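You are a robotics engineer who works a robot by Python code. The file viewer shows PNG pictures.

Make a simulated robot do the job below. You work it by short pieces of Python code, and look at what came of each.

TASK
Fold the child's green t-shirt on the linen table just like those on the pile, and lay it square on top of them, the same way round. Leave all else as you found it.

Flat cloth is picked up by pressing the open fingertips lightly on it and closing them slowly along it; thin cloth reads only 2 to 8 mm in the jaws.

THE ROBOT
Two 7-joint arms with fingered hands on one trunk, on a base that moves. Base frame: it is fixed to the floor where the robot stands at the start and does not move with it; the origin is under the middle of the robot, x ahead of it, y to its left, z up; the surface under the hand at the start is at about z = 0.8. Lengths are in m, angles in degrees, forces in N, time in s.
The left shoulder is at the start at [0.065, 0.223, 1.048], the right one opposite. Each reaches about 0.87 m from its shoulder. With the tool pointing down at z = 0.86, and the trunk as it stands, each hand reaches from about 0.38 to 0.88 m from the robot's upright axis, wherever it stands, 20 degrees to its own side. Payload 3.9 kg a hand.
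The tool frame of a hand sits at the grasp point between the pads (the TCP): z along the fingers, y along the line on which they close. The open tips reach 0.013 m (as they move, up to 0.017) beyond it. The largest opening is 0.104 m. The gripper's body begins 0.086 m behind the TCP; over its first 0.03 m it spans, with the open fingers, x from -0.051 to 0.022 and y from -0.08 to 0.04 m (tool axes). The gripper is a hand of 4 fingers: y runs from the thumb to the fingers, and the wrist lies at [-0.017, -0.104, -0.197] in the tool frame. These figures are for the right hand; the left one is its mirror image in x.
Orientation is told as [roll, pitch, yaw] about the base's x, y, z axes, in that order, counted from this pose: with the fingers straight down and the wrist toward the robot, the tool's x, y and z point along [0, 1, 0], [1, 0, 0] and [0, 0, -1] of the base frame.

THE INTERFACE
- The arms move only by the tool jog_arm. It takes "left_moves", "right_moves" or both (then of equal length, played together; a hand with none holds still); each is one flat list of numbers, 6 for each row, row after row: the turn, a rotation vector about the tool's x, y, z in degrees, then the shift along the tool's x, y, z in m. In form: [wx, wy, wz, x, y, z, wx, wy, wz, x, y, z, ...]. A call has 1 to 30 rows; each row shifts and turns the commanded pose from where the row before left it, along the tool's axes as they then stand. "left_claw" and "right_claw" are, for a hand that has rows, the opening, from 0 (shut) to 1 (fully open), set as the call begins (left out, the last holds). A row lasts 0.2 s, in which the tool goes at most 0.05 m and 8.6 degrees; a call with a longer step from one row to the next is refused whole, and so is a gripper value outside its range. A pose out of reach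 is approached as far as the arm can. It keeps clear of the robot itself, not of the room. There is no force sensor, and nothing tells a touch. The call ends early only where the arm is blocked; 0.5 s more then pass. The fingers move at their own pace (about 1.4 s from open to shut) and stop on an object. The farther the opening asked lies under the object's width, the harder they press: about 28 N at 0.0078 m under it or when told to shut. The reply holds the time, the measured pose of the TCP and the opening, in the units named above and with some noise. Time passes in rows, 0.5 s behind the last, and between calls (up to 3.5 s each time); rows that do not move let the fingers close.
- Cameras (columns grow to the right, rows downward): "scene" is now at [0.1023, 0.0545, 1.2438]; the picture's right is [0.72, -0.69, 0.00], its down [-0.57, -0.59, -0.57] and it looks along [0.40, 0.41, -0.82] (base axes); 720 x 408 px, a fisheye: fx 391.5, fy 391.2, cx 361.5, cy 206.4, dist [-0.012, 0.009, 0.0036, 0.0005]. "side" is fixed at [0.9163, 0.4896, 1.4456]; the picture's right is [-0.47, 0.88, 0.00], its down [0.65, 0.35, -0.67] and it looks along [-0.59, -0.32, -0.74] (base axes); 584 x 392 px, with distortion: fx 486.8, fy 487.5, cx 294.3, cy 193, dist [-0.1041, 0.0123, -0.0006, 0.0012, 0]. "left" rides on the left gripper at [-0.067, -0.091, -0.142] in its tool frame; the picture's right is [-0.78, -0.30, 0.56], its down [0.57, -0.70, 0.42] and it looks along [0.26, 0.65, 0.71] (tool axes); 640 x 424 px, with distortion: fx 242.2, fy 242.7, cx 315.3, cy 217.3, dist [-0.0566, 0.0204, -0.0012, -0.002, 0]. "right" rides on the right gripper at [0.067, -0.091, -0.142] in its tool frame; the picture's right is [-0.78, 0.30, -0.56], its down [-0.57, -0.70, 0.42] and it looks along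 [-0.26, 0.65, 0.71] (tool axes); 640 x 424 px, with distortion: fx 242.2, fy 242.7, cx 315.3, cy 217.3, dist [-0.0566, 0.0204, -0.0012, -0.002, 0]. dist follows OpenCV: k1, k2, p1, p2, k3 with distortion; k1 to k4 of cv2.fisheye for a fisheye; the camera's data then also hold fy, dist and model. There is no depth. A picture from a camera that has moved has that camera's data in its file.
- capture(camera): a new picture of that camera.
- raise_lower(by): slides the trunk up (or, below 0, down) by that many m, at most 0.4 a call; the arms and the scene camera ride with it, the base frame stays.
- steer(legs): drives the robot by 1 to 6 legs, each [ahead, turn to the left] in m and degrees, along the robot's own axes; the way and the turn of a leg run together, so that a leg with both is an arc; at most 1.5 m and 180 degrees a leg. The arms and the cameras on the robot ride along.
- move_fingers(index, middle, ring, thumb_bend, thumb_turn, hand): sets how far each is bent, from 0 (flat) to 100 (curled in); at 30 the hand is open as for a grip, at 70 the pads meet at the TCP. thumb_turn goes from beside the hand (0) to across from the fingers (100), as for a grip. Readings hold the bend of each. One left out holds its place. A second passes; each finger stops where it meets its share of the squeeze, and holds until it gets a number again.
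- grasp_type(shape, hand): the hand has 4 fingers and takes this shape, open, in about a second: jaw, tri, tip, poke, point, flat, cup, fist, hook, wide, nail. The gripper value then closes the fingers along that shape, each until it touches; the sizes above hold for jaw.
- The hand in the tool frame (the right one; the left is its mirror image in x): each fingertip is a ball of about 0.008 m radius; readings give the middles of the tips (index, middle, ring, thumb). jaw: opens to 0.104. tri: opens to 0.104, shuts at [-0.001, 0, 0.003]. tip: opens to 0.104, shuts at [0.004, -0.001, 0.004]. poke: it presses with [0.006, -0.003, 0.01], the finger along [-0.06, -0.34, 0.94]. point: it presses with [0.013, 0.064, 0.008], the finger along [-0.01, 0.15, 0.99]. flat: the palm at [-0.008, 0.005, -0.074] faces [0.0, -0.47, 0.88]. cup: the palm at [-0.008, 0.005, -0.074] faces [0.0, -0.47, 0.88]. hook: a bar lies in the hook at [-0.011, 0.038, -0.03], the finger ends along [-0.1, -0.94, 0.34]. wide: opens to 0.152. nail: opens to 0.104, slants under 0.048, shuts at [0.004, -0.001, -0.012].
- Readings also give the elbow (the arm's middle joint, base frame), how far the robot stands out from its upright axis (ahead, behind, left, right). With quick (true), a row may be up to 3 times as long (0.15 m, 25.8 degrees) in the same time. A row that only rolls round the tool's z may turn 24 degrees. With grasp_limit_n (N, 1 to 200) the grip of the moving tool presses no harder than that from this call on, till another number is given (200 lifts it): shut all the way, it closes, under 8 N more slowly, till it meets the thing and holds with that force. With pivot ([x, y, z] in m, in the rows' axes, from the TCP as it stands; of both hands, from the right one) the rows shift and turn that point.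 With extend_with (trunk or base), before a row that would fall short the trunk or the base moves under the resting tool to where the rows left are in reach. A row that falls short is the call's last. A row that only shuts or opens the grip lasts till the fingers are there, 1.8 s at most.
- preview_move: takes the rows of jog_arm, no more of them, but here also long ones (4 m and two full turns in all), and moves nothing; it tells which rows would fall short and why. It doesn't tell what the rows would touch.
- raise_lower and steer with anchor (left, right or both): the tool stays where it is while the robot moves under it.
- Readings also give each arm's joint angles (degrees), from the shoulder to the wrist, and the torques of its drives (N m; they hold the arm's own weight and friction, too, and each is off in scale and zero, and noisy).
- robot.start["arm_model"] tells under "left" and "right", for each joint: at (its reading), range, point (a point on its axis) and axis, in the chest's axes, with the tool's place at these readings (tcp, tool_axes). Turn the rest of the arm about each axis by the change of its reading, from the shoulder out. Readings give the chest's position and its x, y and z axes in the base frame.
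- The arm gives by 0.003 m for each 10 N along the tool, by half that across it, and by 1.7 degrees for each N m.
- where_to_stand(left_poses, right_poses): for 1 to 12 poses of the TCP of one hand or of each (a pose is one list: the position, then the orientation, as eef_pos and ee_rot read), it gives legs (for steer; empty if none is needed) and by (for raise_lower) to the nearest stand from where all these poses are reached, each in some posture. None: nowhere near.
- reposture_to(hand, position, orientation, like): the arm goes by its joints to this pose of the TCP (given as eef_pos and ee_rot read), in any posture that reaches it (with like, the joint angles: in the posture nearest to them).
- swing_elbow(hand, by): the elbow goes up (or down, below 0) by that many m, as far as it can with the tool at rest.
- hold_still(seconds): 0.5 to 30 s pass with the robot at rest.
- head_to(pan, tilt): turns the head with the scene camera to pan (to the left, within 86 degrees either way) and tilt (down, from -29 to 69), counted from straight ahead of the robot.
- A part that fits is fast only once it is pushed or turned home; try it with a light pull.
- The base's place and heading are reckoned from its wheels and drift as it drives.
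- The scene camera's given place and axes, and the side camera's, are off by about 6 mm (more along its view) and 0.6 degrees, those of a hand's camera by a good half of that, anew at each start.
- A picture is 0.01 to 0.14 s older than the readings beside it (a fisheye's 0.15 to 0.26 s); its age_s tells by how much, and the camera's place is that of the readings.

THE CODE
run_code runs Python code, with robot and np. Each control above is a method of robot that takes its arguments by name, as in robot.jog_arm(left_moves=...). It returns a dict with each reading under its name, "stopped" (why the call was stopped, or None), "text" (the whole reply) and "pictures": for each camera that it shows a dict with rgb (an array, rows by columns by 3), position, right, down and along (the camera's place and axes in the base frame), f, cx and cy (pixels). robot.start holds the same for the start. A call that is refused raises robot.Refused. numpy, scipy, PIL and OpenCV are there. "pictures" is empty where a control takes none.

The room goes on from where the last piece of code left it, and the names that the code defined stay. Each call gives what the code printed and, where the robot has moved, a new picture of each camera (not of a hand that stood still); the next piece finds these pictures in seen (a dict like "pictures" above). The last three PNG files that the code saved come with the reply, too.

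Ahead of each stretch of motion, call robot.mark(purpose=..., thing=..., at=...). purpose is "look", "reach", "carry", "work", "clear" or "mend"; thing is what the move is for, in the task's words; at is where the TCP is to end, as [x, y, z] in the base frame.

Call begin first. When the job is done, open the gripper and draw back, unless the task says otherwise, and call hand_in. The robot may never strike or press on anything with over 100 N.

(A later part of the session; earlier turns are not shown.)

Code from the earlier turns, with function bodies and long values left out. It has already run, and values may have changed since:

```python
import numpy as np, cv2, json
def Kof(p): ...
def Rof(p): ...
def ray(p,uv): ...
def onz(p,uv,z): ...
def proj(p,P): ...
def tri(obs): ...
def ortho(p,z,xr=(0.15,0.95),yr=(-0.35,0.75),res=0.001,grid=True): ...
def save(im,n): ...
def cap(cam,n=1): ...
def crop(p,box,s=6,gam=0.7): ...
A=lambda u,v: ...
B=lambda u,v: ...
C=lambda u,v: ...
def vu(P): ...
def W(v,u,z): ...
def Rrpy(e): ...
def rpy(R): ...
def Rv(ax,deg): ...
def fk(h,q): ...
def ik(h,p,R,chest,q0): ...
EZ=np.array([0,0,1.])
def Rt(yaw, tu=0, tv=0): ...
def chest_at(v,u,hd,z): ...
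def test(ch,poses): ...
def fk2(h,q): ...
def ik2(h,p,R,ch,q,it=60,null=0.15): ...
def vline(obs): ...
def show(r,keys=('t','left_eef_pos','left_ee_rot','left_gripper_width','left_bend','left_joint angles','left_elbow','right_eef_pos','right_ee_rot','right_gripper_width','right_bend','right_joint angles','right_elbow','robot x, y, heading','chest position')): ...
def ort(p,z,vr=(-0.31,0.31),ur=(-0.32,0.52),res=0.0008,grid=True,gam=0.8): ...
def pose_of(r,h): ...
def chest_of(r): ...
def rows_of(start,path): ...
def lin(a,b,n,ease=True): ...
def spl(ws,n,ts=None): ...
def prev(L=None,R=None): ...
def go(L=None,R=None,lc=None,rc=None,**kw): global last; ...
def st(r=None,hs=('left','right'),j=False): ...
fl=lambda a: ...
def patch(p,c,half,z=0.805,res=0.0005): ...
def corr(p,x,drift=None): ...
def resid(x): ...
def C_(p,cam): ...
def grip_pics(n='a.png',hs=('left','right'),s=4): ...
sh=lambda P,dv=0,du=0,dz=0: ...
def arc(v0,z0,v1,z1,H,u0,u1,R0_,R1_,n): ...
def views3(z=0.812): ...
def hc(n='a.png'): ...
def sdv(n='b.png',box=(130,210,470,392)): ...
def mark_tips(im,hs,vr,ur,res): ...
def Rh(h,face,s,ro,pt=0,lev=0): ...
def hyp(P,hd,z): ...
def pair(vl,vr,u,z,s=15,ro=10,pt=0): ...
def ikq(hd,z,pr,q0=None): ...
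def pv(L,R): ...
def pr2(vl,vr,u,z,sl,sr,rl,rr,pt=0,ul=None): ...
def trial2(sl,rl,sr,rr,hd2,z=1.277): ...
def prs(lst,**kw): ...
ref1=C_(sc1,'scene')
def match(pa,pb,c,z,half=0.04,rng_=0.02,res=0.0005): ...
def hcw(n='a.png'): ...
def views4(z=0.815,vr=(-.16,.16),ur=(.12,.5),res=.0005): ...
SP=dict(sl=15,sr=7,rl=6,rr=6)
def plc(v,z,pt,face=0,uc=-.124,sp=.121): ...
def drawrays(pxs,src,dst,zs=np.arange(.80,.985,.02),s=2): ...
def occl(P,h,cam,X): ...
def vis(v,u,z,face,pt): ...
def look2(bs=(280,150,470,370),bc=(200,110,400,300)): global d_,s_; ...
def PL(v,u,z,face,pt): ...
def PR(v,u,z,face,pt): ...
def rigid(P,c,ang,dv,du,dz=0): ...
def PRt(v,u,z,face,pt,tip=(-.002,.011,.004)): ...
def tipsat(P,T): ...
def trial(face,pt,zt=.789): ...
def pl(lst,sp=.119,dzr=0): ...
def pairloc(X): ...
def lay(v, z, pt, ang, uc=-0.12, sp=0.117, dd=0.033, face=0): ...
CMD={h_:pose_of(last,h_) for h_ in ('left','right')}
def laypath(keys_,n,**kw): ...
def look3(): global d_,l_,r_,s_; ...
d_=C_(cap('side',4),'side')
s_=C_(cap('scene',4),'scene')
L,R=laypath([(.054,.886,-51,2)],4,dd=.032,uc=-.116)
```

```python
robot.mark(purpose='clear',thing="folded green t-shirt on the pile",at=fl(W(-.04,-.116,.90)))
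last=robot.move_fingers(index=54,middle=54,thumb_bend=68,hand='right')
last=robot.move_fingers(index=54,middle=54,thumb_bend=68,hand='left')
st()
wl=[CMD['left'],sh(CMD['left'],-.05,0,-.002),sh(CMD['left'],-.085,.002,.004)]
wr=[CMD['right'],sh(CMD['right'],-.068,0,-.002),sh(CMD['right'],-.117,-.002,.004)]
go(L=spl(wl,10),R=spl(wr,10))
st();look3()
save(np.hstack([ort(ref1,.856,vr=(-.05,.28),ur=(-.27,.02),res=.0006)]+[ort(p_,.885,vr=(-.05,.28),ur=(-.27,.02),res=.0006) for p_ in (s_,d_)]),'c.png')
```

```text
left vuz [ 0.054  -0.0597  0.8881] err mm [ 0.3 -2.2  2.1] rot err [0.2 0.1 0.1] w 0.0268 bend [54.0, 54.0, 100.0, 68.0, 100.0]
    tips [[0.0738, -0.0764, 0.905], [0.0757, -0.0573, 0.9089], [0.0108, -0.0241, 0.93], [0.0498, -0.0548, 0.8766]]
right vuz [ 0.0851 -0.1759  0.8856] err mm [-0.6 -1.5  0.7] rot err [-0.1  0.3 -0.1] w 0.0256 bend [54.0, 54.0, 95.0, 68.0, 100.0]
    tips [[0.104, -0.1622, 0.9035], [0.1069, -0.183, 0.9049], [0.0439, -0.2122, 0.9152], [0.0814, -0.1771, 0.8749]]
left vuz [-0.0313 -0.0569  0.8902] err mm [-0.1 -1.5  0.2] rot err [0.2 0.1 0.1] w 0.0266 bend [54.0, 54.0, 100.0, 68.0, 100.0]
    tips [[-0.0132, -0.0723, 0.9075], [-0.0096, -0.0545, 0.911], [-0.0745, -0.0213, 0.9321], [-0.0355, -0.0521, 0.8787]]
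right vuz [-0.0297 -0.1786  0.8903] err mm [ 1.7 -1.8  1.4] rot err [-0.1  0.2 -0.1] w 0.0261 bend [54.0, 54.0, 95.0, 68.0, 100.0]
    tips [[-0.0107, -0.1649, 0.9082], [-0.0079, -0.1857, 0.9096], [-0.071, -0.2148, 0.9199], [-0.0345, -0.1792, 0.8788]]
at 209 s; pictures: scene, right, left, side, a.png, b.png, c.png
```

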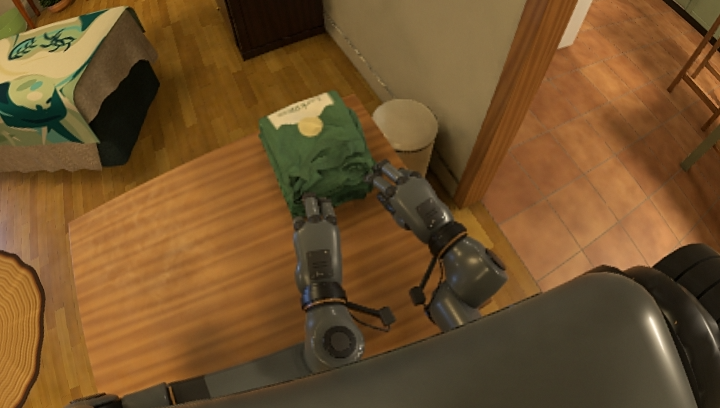

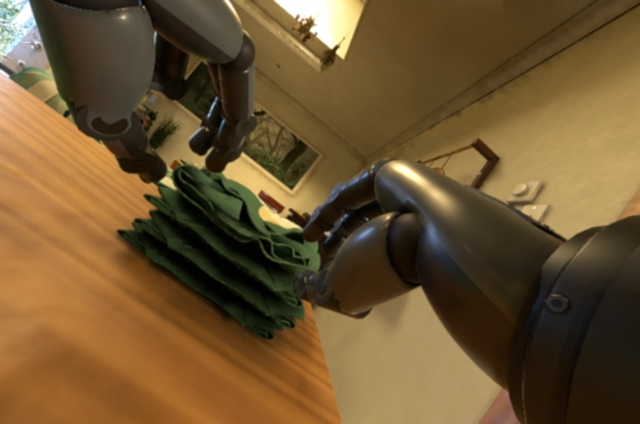

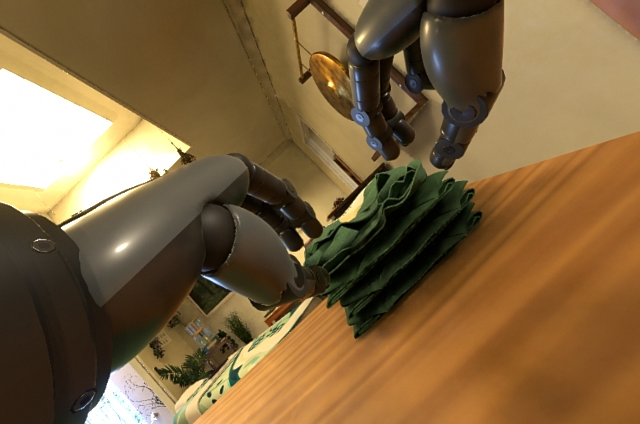

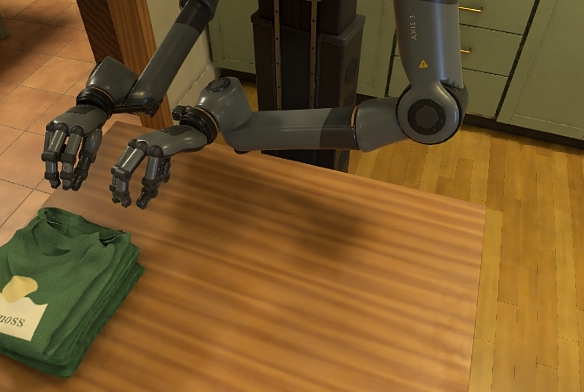

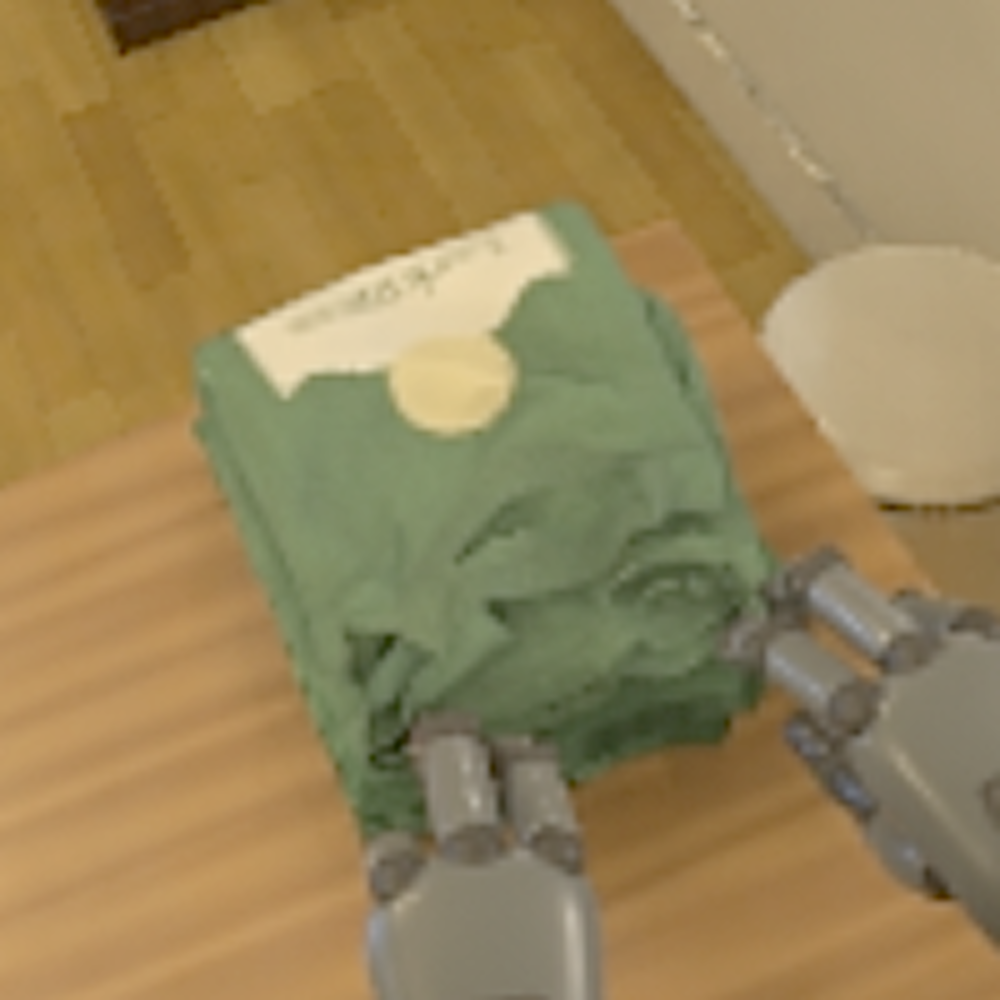

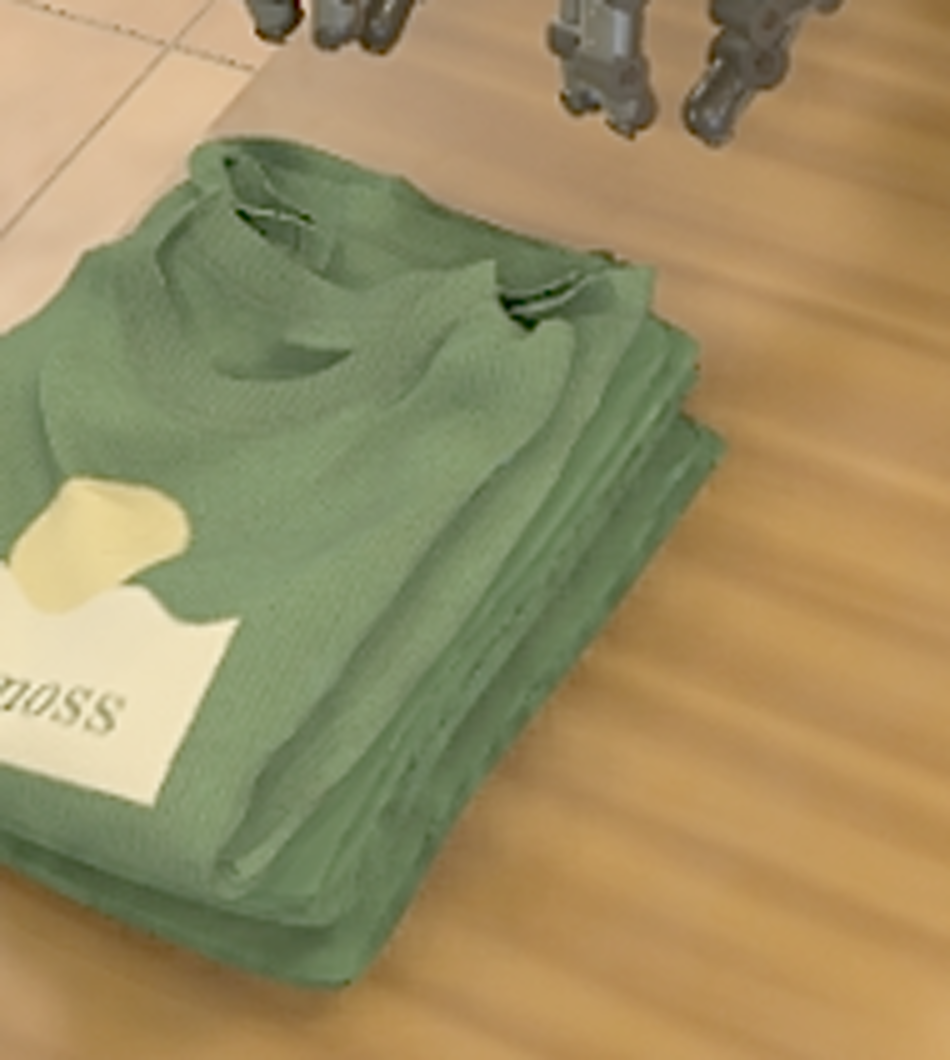

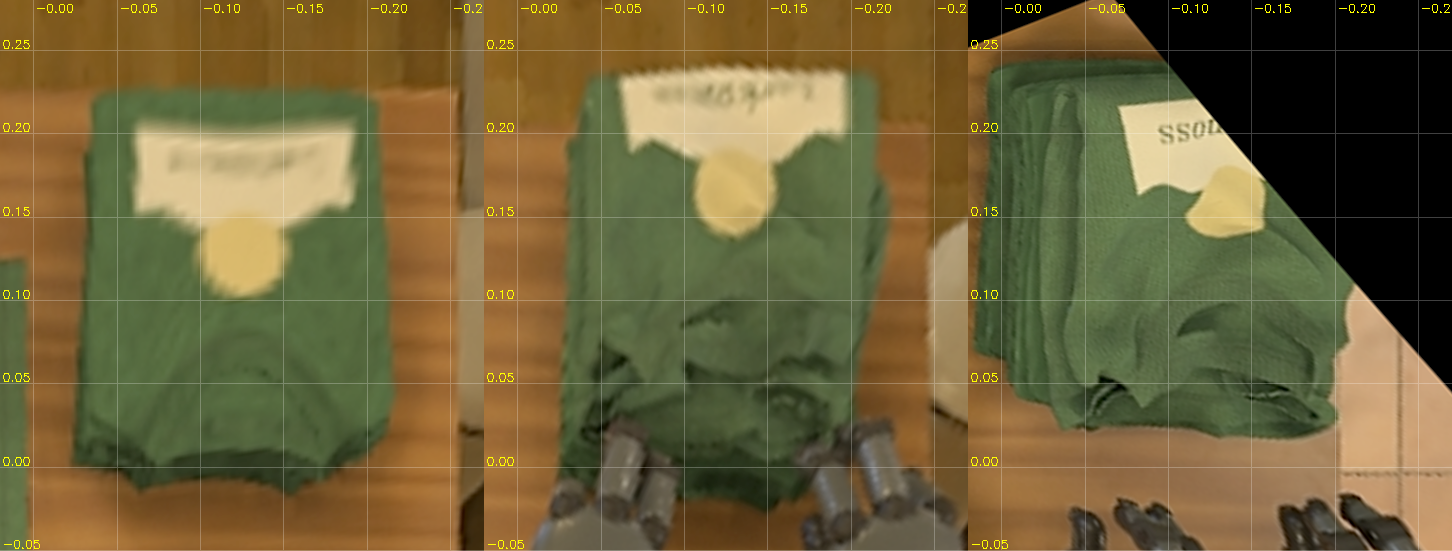

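```python
l_=C_(cap('left',6),'left');r_=C_(cap('right',6),'right')
def upright(p,c,fov=.42,n=1300,m=800):
    pos=p['position'];a=c-pos;a/=np.linalg.norm(a);rt=np.cross(a,EZ);rt/=np.linalg.norm(rt);dn=np.cross(a,rt)
    X_,Y_=np.meshgrid(np.linspace(-fov,fov,n),np.linspace(-fov*m/n,fov*m/n,m))
    uv=proj(p,pos+a+X_.reshape(-1,1)*rt+Y_.reshape(-1,1)*dn).astype(np.float32)
    im=cv2.remap(p['rgb'],uv[:,0].reshape(m,n),uv[:,1].reshape(m,n),cv2.INTER_CUBIC)
    return ((im/255.)**.45*255).astype(np.uint8)
save(upright(l_,W(.04,-.124,.86),.55),'a.png');save(upright(r_,W(.04,-.124,.86),.55),'b.png')
save(crop(C_(cap('side',8),'side'),(0,195,150,310),9,.5),'c.png')
```

```text
at 209 s; pictures: a.png, b.png, c.png
```

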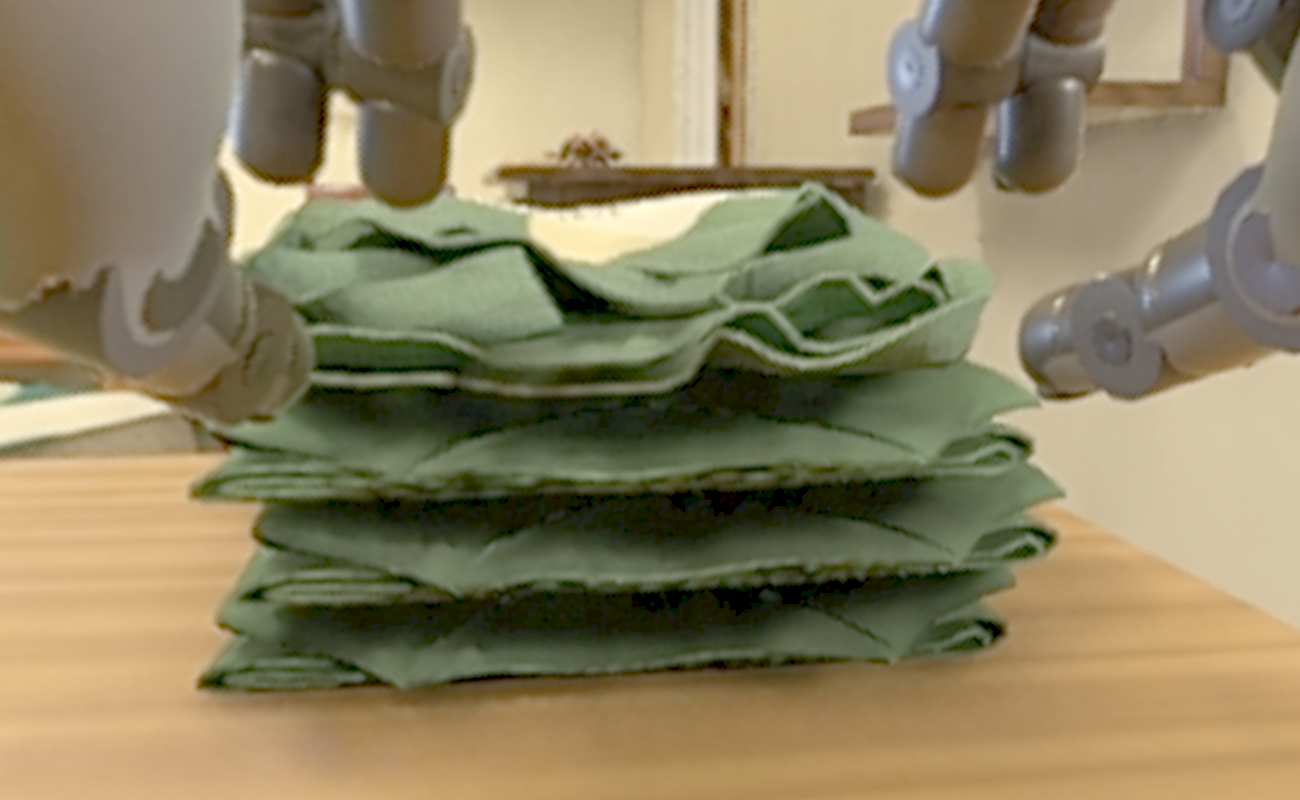

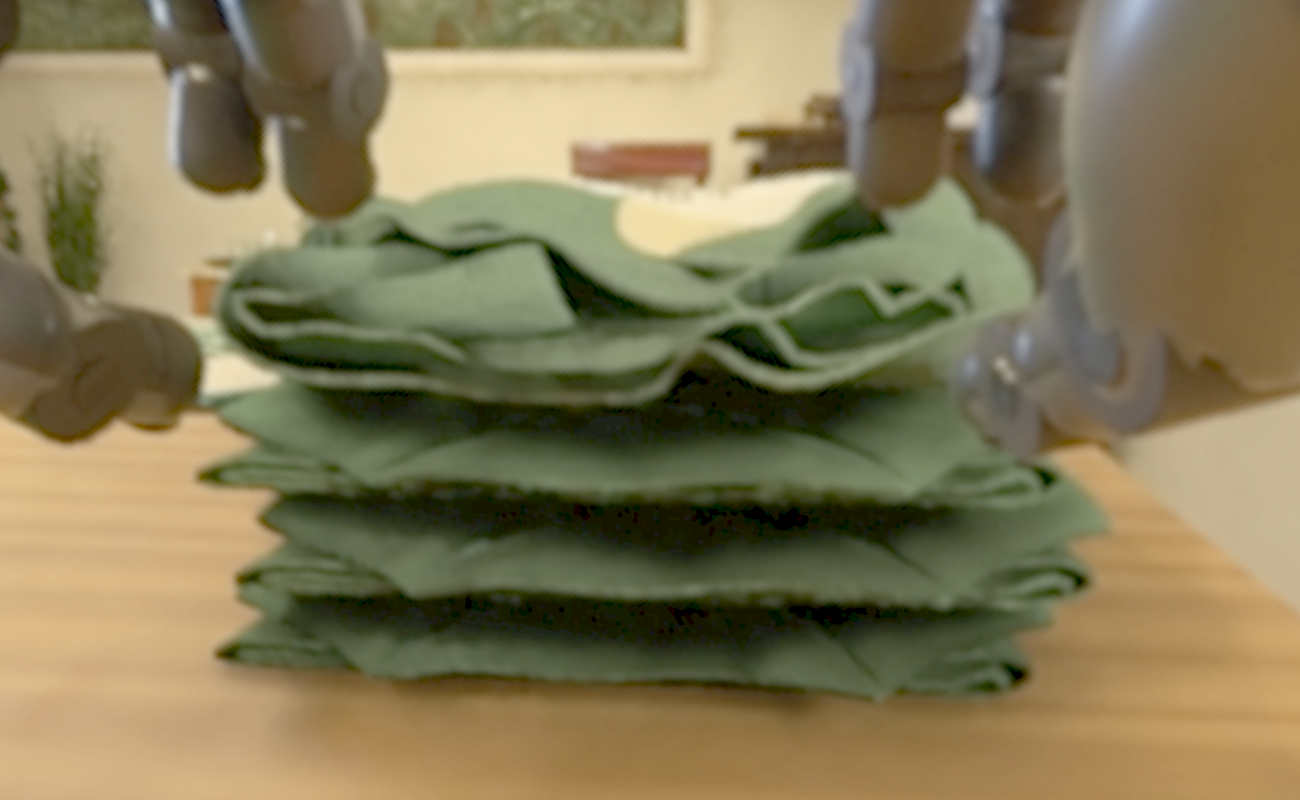

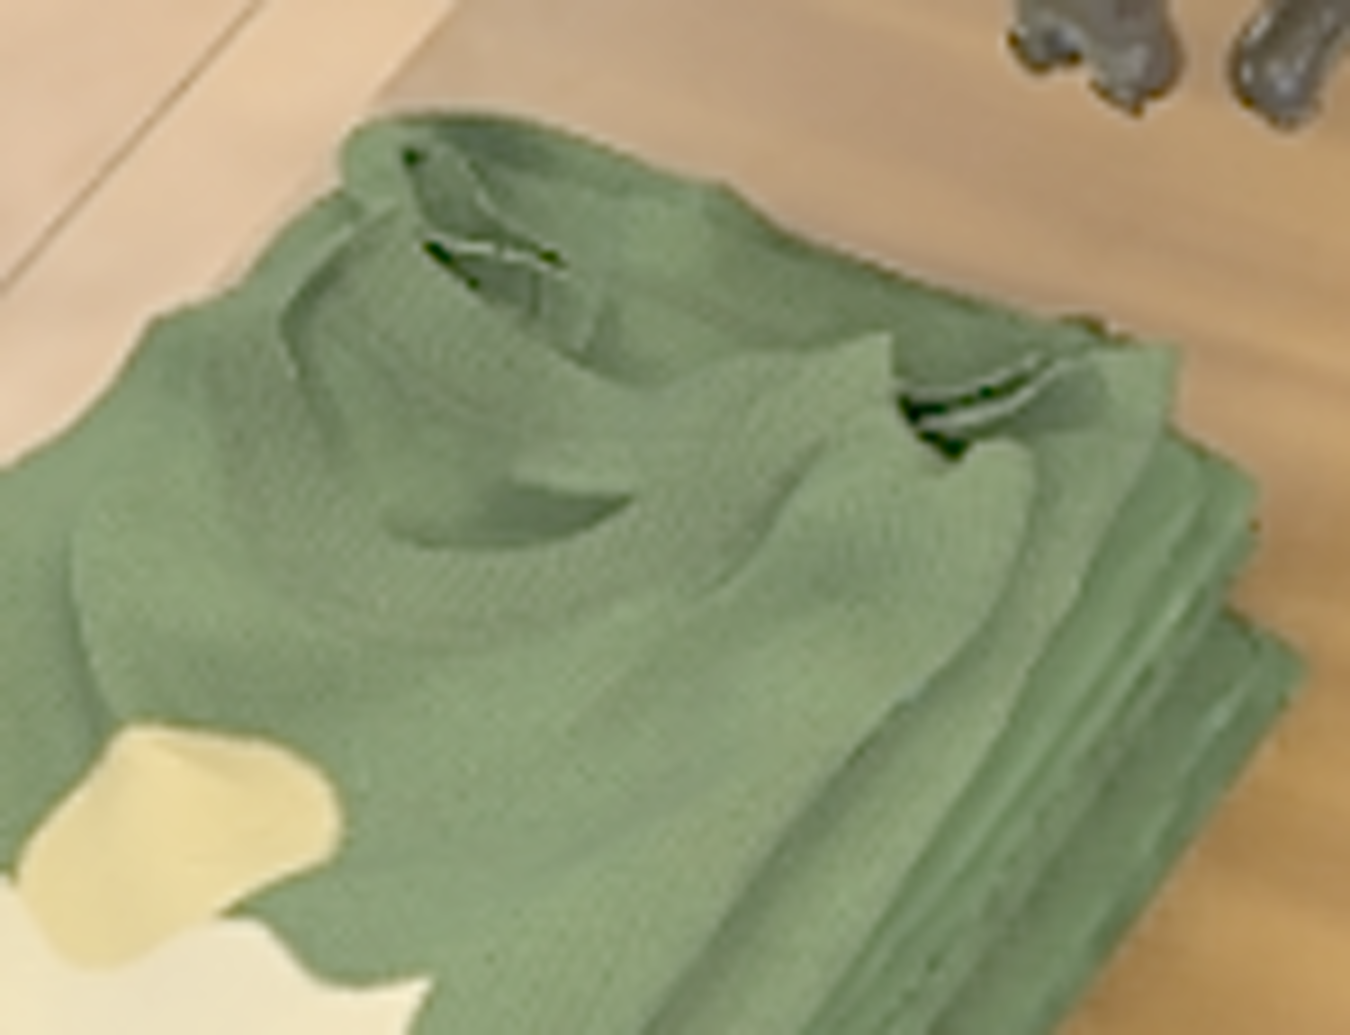

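```python
def up2px(p,c,xy,fov=.55,n=1300,m=800):
    pos=p['position'];a=c-pos;a/=np.linalg.norm(a);rt=np.cross(a,EZ);rt/=np.linalg.norm(rt);dn=np.cross(a,rt)
    X_=-fov+2*fov*xy[0]/(n-1);Y_=(-fov+2*fov*xy[1]/(m-1))*m/n
    return tuple(proj(p,pos+a+X_*rt+Y_*dn)[0])
cc=W(.04,-.124,.86);d_=C_(cap('side',6),'side');s_=C_(cap('scene',6),'scene')
def T3(nm,a=None,b=None,sd=None,sc=None):
    o=[]
    if a:o.append((l_,up2px(l_,cc,a)))
    if b:o.append((r_,up2px(r_,cc,b)))
    if sd:o.append((d_,(sd[0]/9-.5,195+sd[1]/9-.5)))
    if sc:o.append((s_,sc))
    X,e=tri(o);print(nm,vu(X).round(4),X[2].round(4),[x_.tolist() for x_ in e])
T3('neck L',(525,240),(540,242),(888,335))
T3('neck R',(810,185),None,(400,205))
T3('neck R b',(810,185),None,(355,230))
T3('neck R c',(810,185),None,(280,325))
T3('collar back mid',(670,312),(690,310),(640,388))
T3('hem L corner',None,(228,290),(1180,345))
T3('hem R corner',(985,275),(1030,280),(345,150))
T3('hem bump',(722,335),(700,338),(720,185))
T3('hem flap corner L',(562,328),(575,322))
T3('sh L',(300,205),(370,200),(1030,460))
T3('pile neck L',(410,475),(380,480))
T3('pile hem L',(192,495),(197,477))
T3('pile sh R',(1040,405),(1060,440))
print(l_['position'][2],vu(l_['position']),r_['position'][2],vu(r_['position']))
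save(crop(s_,(275,120,385,215),12,.5),'a.png')
```

```text
neck L [ 0.0371 -0.0944] 0.8909 [[0.7, 4.8], [-7.6, -2.4], [-7.3, -3.8]]
neck R [ 0.0525 -0.1628] 0.9065 [[0.0, 0.1], [-0.0, -0.0]]
neck R b [ 0.0601 -0.1655] 0.907 [[-0.0, -0.5], [0.2, 0.3]]
neck R c [ 0.0785 -0.1692] 0.9055 [[-0.0, 1.5], [-0.8, -1.0]]
collar back mid [ 0.0537 -0.1298] 0.8764 [[0.3, 1.6], [-2.3, -0.5], [-2.3, -1.5]]
hem L corner [ 0.0217 -0.0391] 0.884 [[-2.6, -0.8], [-1.5, -0.2]]
hem R corner [ 0.0345 -0.1991] 0.8867 [[1.0, -0.7], [-1.1, -0.8], [-0.3, -0.1]]
hem bump [ 0.0142 -0.1354] 0.8775 [[0.2, -1.2], [0.1, -0.1], [0.6, 0.5]]
hem flap corner L [ 0.055  -0.1062] 0.8744 [[0.0, 0.0], [0.0, -0.0]]
sh L [ 0.0584 -0.0495] 0.8993 [[1.9, 1.7], [-8.9, -4.6], [-7.3, -2.0]]
pile neck L [ 0.0099 -0.0738] 0.8507 [[1.0, 0.7], [0.6, -1.1]]
pile hem L [ 0.0237 -0.0309] 0.8458 [[0.2, 0.2], [0.2, -0.3]]
pile sh R [ 0.0149 -0.2028] 0.8599 [[1.2, 0.6], [0.5, -1.3]]
0.902995487839861 [-0.21232039 -0.08564519] 0.9116611046730683 [-0.20583924 -0.14160546]
at 209 s; pictures: a.png
```

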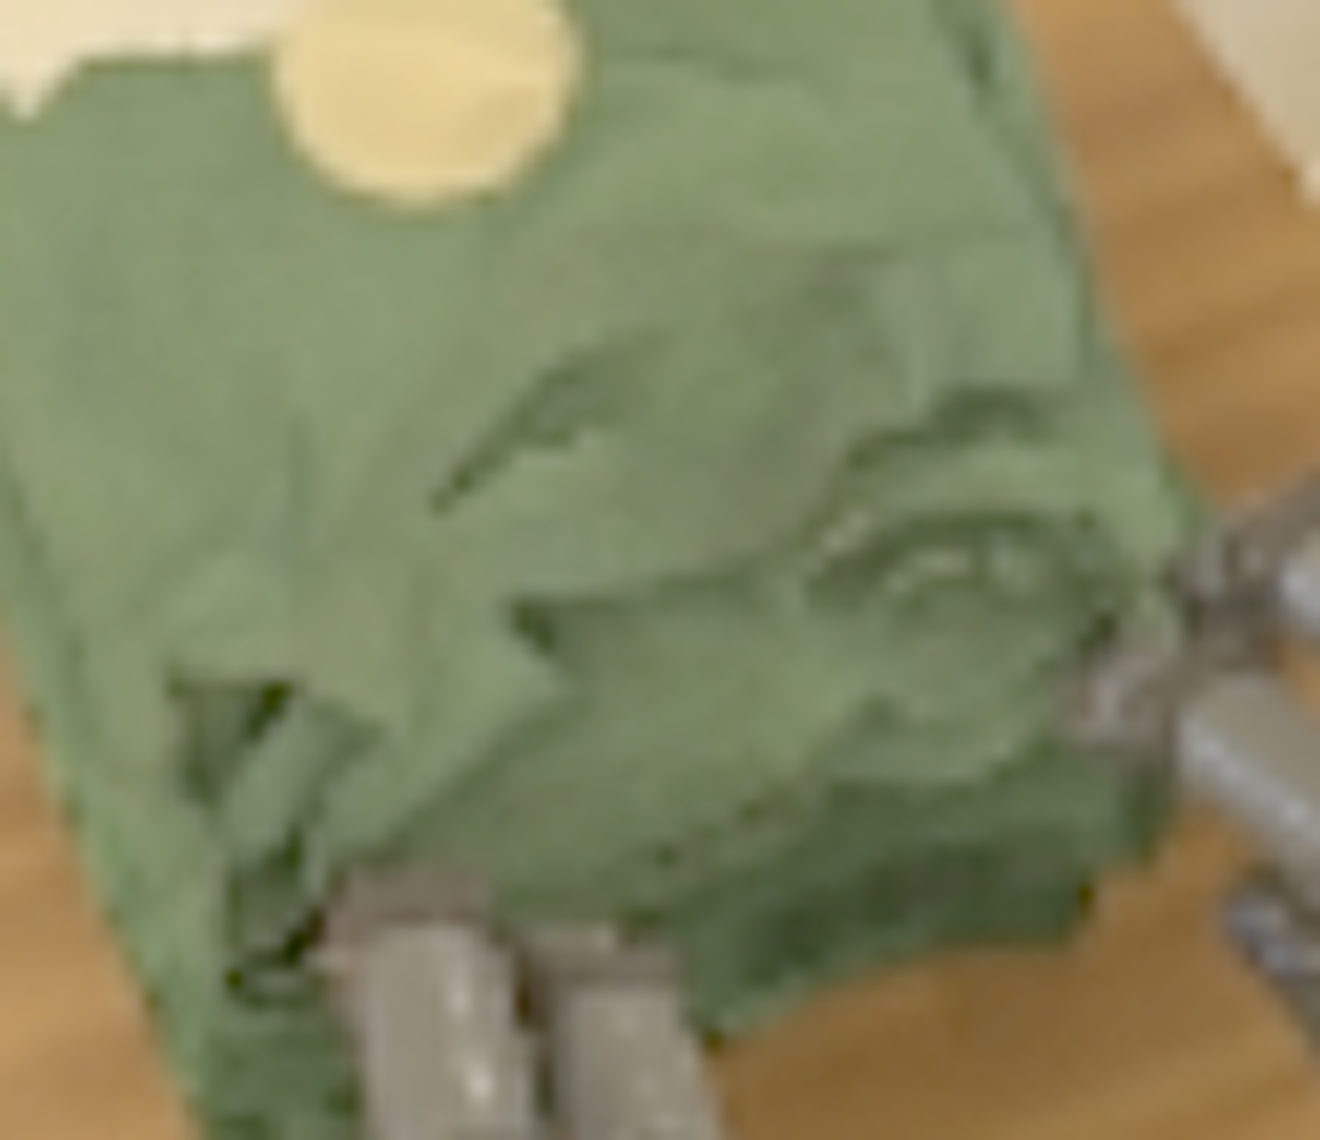

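```python
def TH(h,v,u,z,pt=-45,face=None,y=-.03):
    face=(-5 if h=='left' else 6) if face is None else face
    Rm=Rh(h,face,SP['sl'] if h=='left' else SP['sr'],6,pt);return (W(v,u,z)-Rm@np.array([0,y,.003]),Rm)
wl=[CMD['left'],TH('left',-.005,-.060,.902),TH('left',.026,-.066,.897)]
wr=[CMD['right'],TH('right',-.002,-.174,.905),TH('right',.036,-.168,.900)]
L=spl(wl,7);R=spl(wr,7)
L2=lin(L[-1],TH('left',.052,-.066,.892),3);R2=lin(R[-1],TH('right',.062,-.168,.896),3)
pv(L+L2,R+R2)
for P_,sg in ((L2[-1],-1),(R2[-1],1)):
    print(tipsat(P_,[[sg*.009,.03,.004],[-sg*.011,.03,.004],[0,-.03,.003],[sg*.067,-.091,-.142]]))
```

```text
['every row is in reach']
[[0.0891, -0.0936, 0.9313], [0.0959, -0.0749, 0.9334], [0.052, -0.066, 0.892], [-0.1084, -0.086, 0.9478]]
[[0.1014, -0.1475, 0.9373], [0.1067, -0.1668, 0.9375], [0.062, -0.168, 0.896], [-0.0959, -0.1407, 0.9557]]
at 209 s; pictures: scene, side
```

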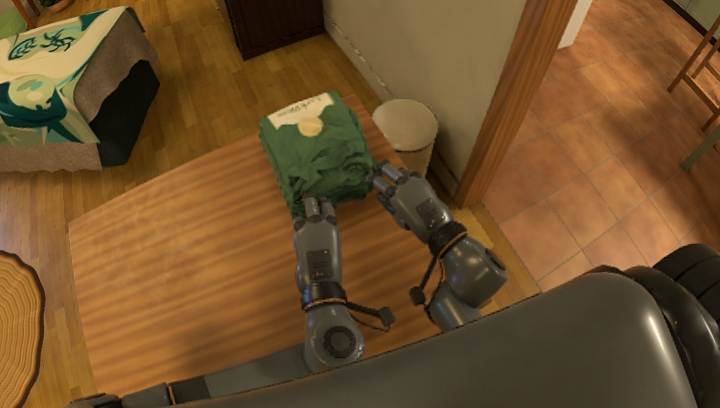

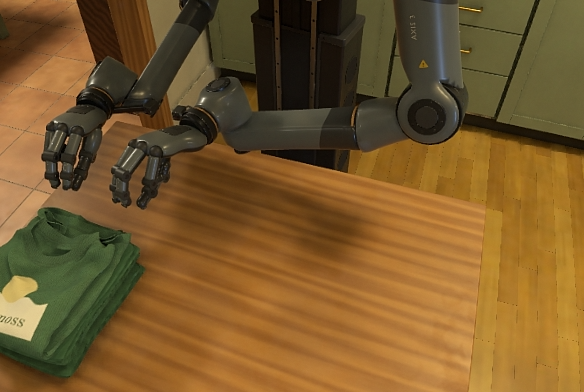

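```python
robot.mark(purpose='reach',thing="shoulders of the folded green t-shirt, to draw the collar level with the hem",at=fl(W(.07,-.118,.915)))
go(L=L,R=R,lc=.42,rc=.42)
st()
l_=C_(cap('left',4),'left');r_=C_(cap('right',4),'right');d_=C_(cap('side',5),'side')
cc=W(.05,-.124,.895)
save(upright(l_,cc,.7),'a.png');save(upright(r_,cc,.7),'b.png');save(crop(d_,(0,165,150,290),8,.5),'c.png')
```

```text
left vuz [ 0.0422 -0.0764  0.9193] err mm [-1.3 -1.6 -0.4] rot err [-0.3  0.1  0.1] w 0.043 bend [53.0, 53.0, 95.0, 54.0, 100.0]
    tips [[0.0604, -0.0948, 0.9354], [0.0681, -0.0762, 0.939], [0.0109, -0.0382, 0.9561], [0.025, -0.0678, 0.8969]]
right vuz [ 0.0547 -0.1637  0.923 ] err mm [ 0.3 -1.  -0.2] rot err [-0.2  0.3 -0.2] w 0.0409 bend [53.0, 53.0, 95.0, 55.0, 100.0]
    tips [[0.0742, -0.1483, 0.94], [0.0808, -0.168, 0.9402], [0.0208, -0.2038, 0.9567], [0.0358, -0.169, 0.8997]]
at 211 s; pictures: scene, right, left, side, a.png, b.png, c.png
```

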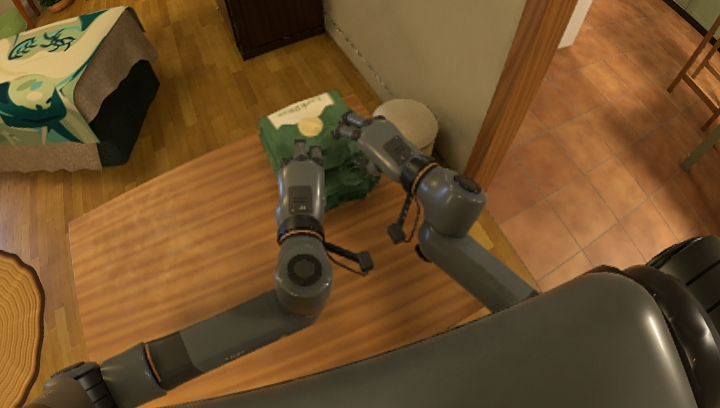

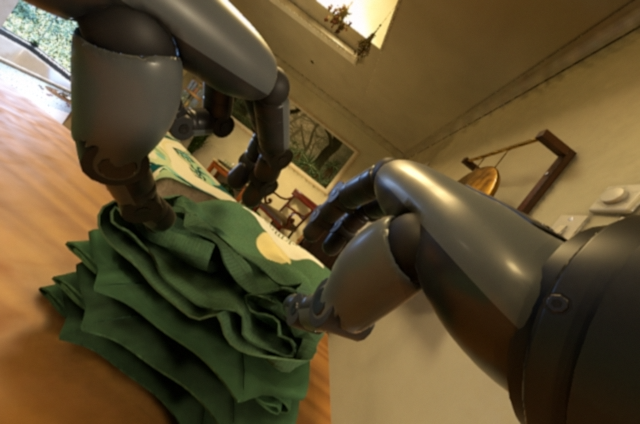

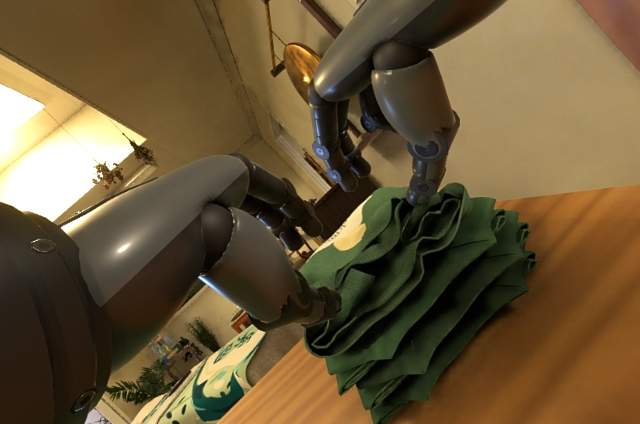

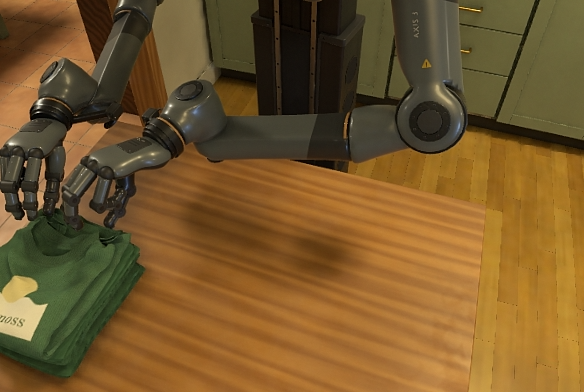

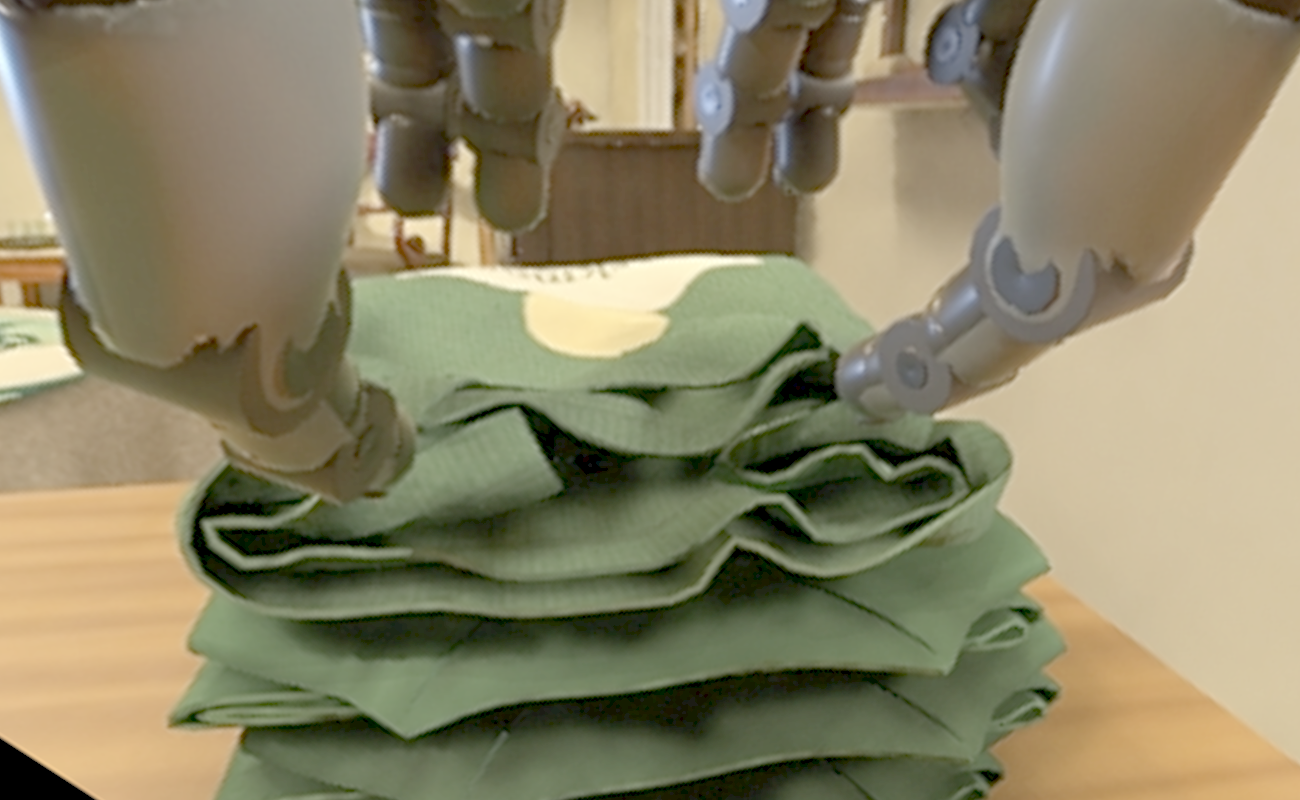

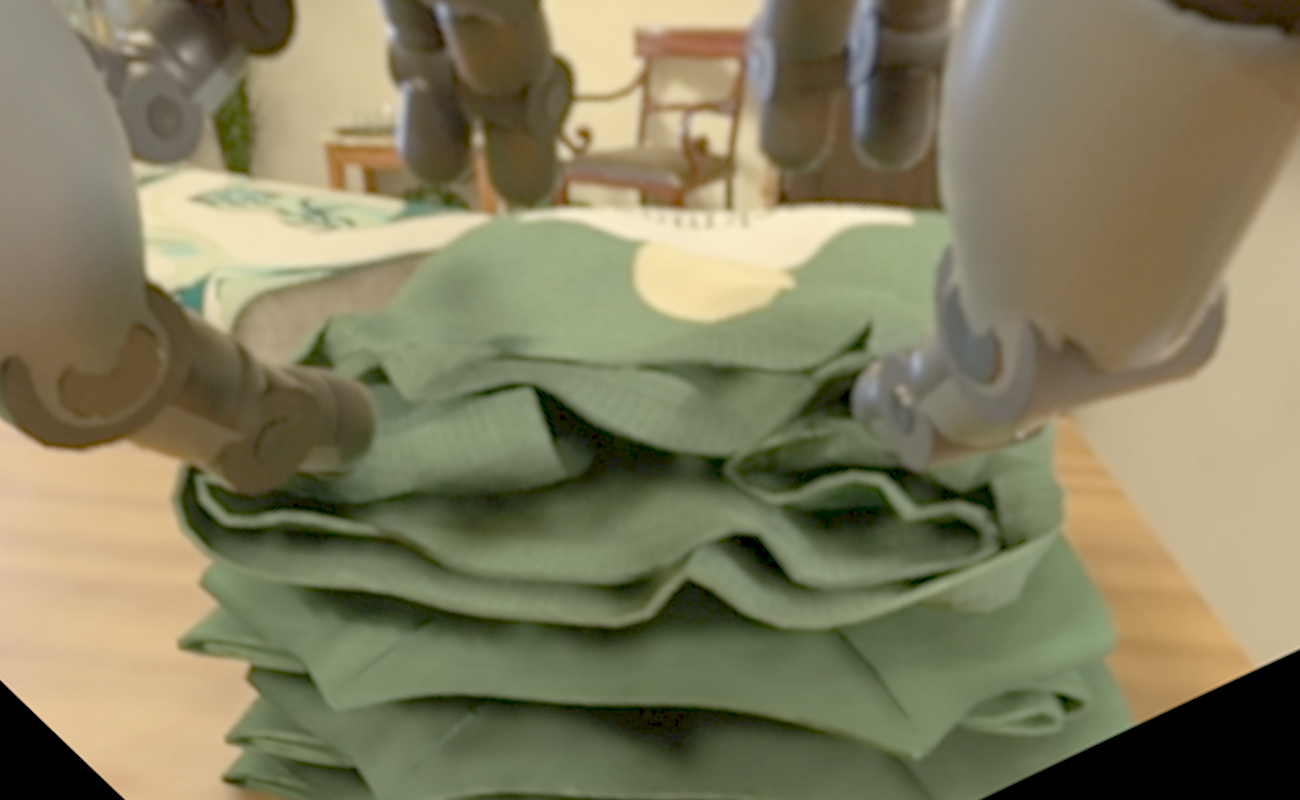

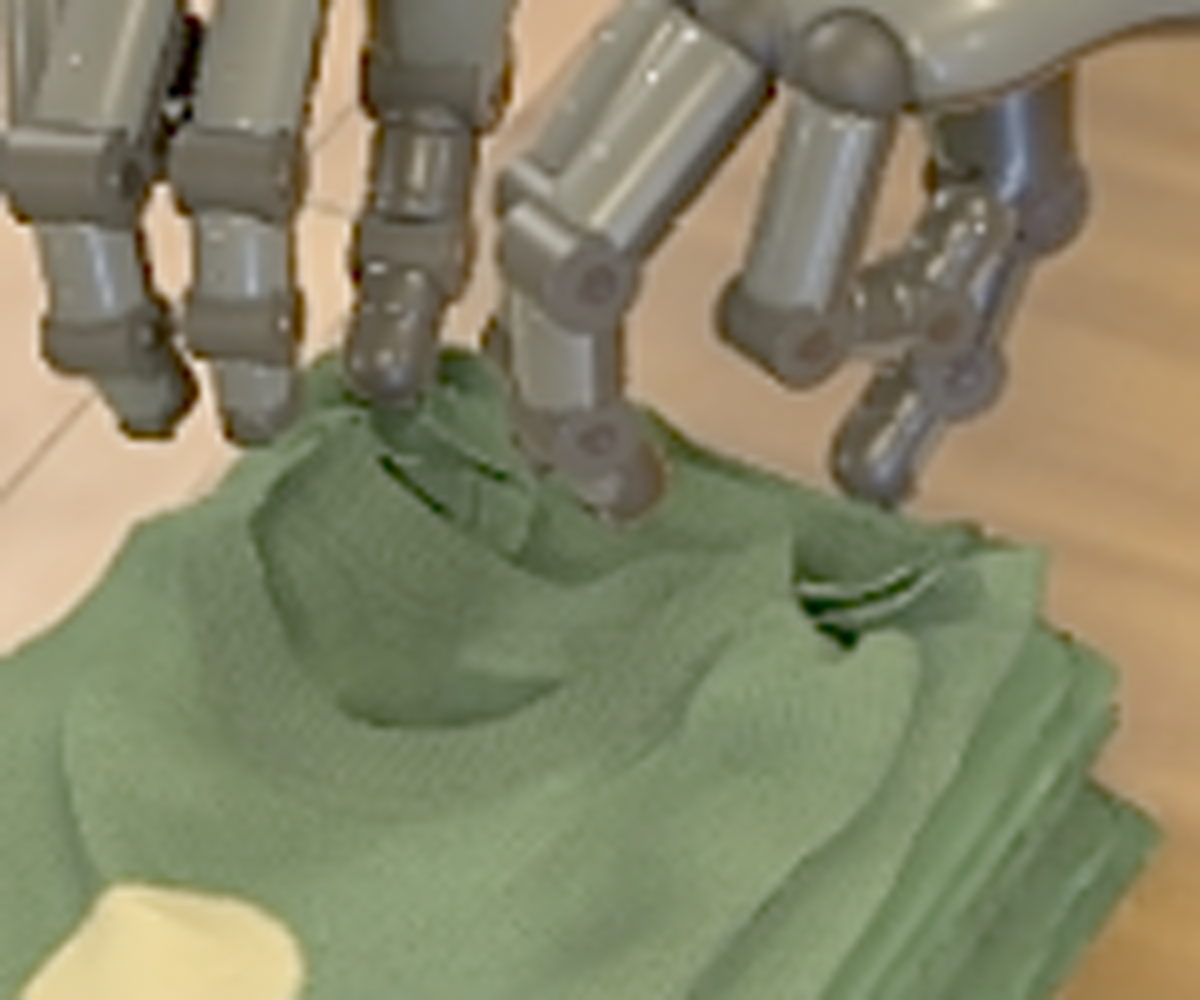

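```python
def T4(nm,a=None,b=None,sd=None):
    o=[]
    if a:o.append((l_,up2px(l_,cc,a,.7)))
    if b:o.append((r_,up2px(r_,cc,b,.7)))
    if sd:o.append((d_,(sd[0]/8-.5,165+sd[1]/8-.5)))
    X,e=tri(o);print(nm,vu(X).round(4),X[2].round(4),[x_.tolist() for x_ in e])
T4('neck L',None,(415,400),(795,530))
T4('sh L notch',None,(335,372),(850,645))
T4('sh L corner',None,(328,320),(915,650))
T4('flap L top',(518,407),(535,388))
T4('neck R',(828,352),(868,352),(365,410))
T4('front collar peak R',(806,322),(872,318),(255,520))
T4('hem flap R',(860,445),(878,470),(500,475))
T4('thumb L',(385,440),(345,420),(872,465))
T4('thumb R',(862,375),(880,390),(388,362))
```

```text
neck L [ 0.0407 -0.0777] 0.8956 [[-2.2, -0.4], [-1.0, -0.1]]
sh L notch [ 0.0586 -0.0535] 0.8941 [[-1.0, -0.3], [-0.5, 0.0]]
sh L corner [ 0.0622 -0.0439] 0.9015 [[-11.0, -3.1], [-5.9, 0.0]]
flap L top [ 0.0647 -0.0969] 0.8905 [[0.0, 0.0], [0.0, -0.0]]
neck R [ 0.0492 -0.1642] 0.9054 [[-0.3, -2.4], [-2.9, 0.6], [-0.3, 0.1]]
front collar peak R [ 0.0771 -0.1684] 0.9049 [[0.1, -0.3], [-1.1, -0.1], [-0.4, -0.2]]
hem flap R [ 0.0377 -0.1629] 0.8834 [[-0.9, 6.2], [-10.1, 0.7], [-6.5, -4.0]]
thumb L [ 0.0241 -0.0714] 0.8978 [[-0.9, 0.6], [-2.4, 0.2], [-1.2, -0.1]]
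thumb R [ 0.0373 -0.167 ] 0.9034 [[-0.7, -2.6], [-0.5, 0.9], [0.8, 0.8]]
at 211 s; pictures: none, as the robot has not moved
```

```python
wl=[CMD['left'],TH('left',.033,-.070,.888),TH('left',.058,-.073,.886)]
wr=[CMD['right'],TH('right',.042,-.165,.895),TH('right',.066,-.164,.894)]
go(L=spl(wl,5,ts=[0,.35,1]),R=spl(wr,5,ts=[0,.35,1]))
st()
l_=C_(cap('left',4),'left');r_=C_(cap('right',4),'right');d_=C_(cap('side',5),'side')
save(upright(l_,cc,.7),'a.png');save(upright(r_,cc,.7),'b.png');save(crop(d_,(0,165,150,290),8,.5),'c.png')
```

```text
left vuz [ 0.0743 -0.0844  0.9091] err mm [-1.  -2.5  0.4] rot err [-0.3 -0.   0.1] w 0.043 bend [53.0, 53.0, 95.0, 54.0, 100.0]
    tips [[0.0925, -0.1028, 0.9252], [0.1003, -0.0842, 0.9288], [0.0431, -0.046, 0.9459], [0.0571, -0.0757, 0.8867]]
right vuz [ 0.0864 -0.1586  0.9168] err mm [ 1.9  0.4 -0.4] rot err [-0.2  0.3 -0.2] w 0.0409 bend [53.0, 53.0, 95.0, 55.0, 100.0]
    tips [[0.1059, -0.1432, 0.9338], [0.1126, -0.1629, 0.934], [0.0525, -0.1988, 0.9505], [0.0676, -0.1639, 0.8935]]
at 213 s; pictures: scene, right, left, side, a.png, b.png, c.png
```

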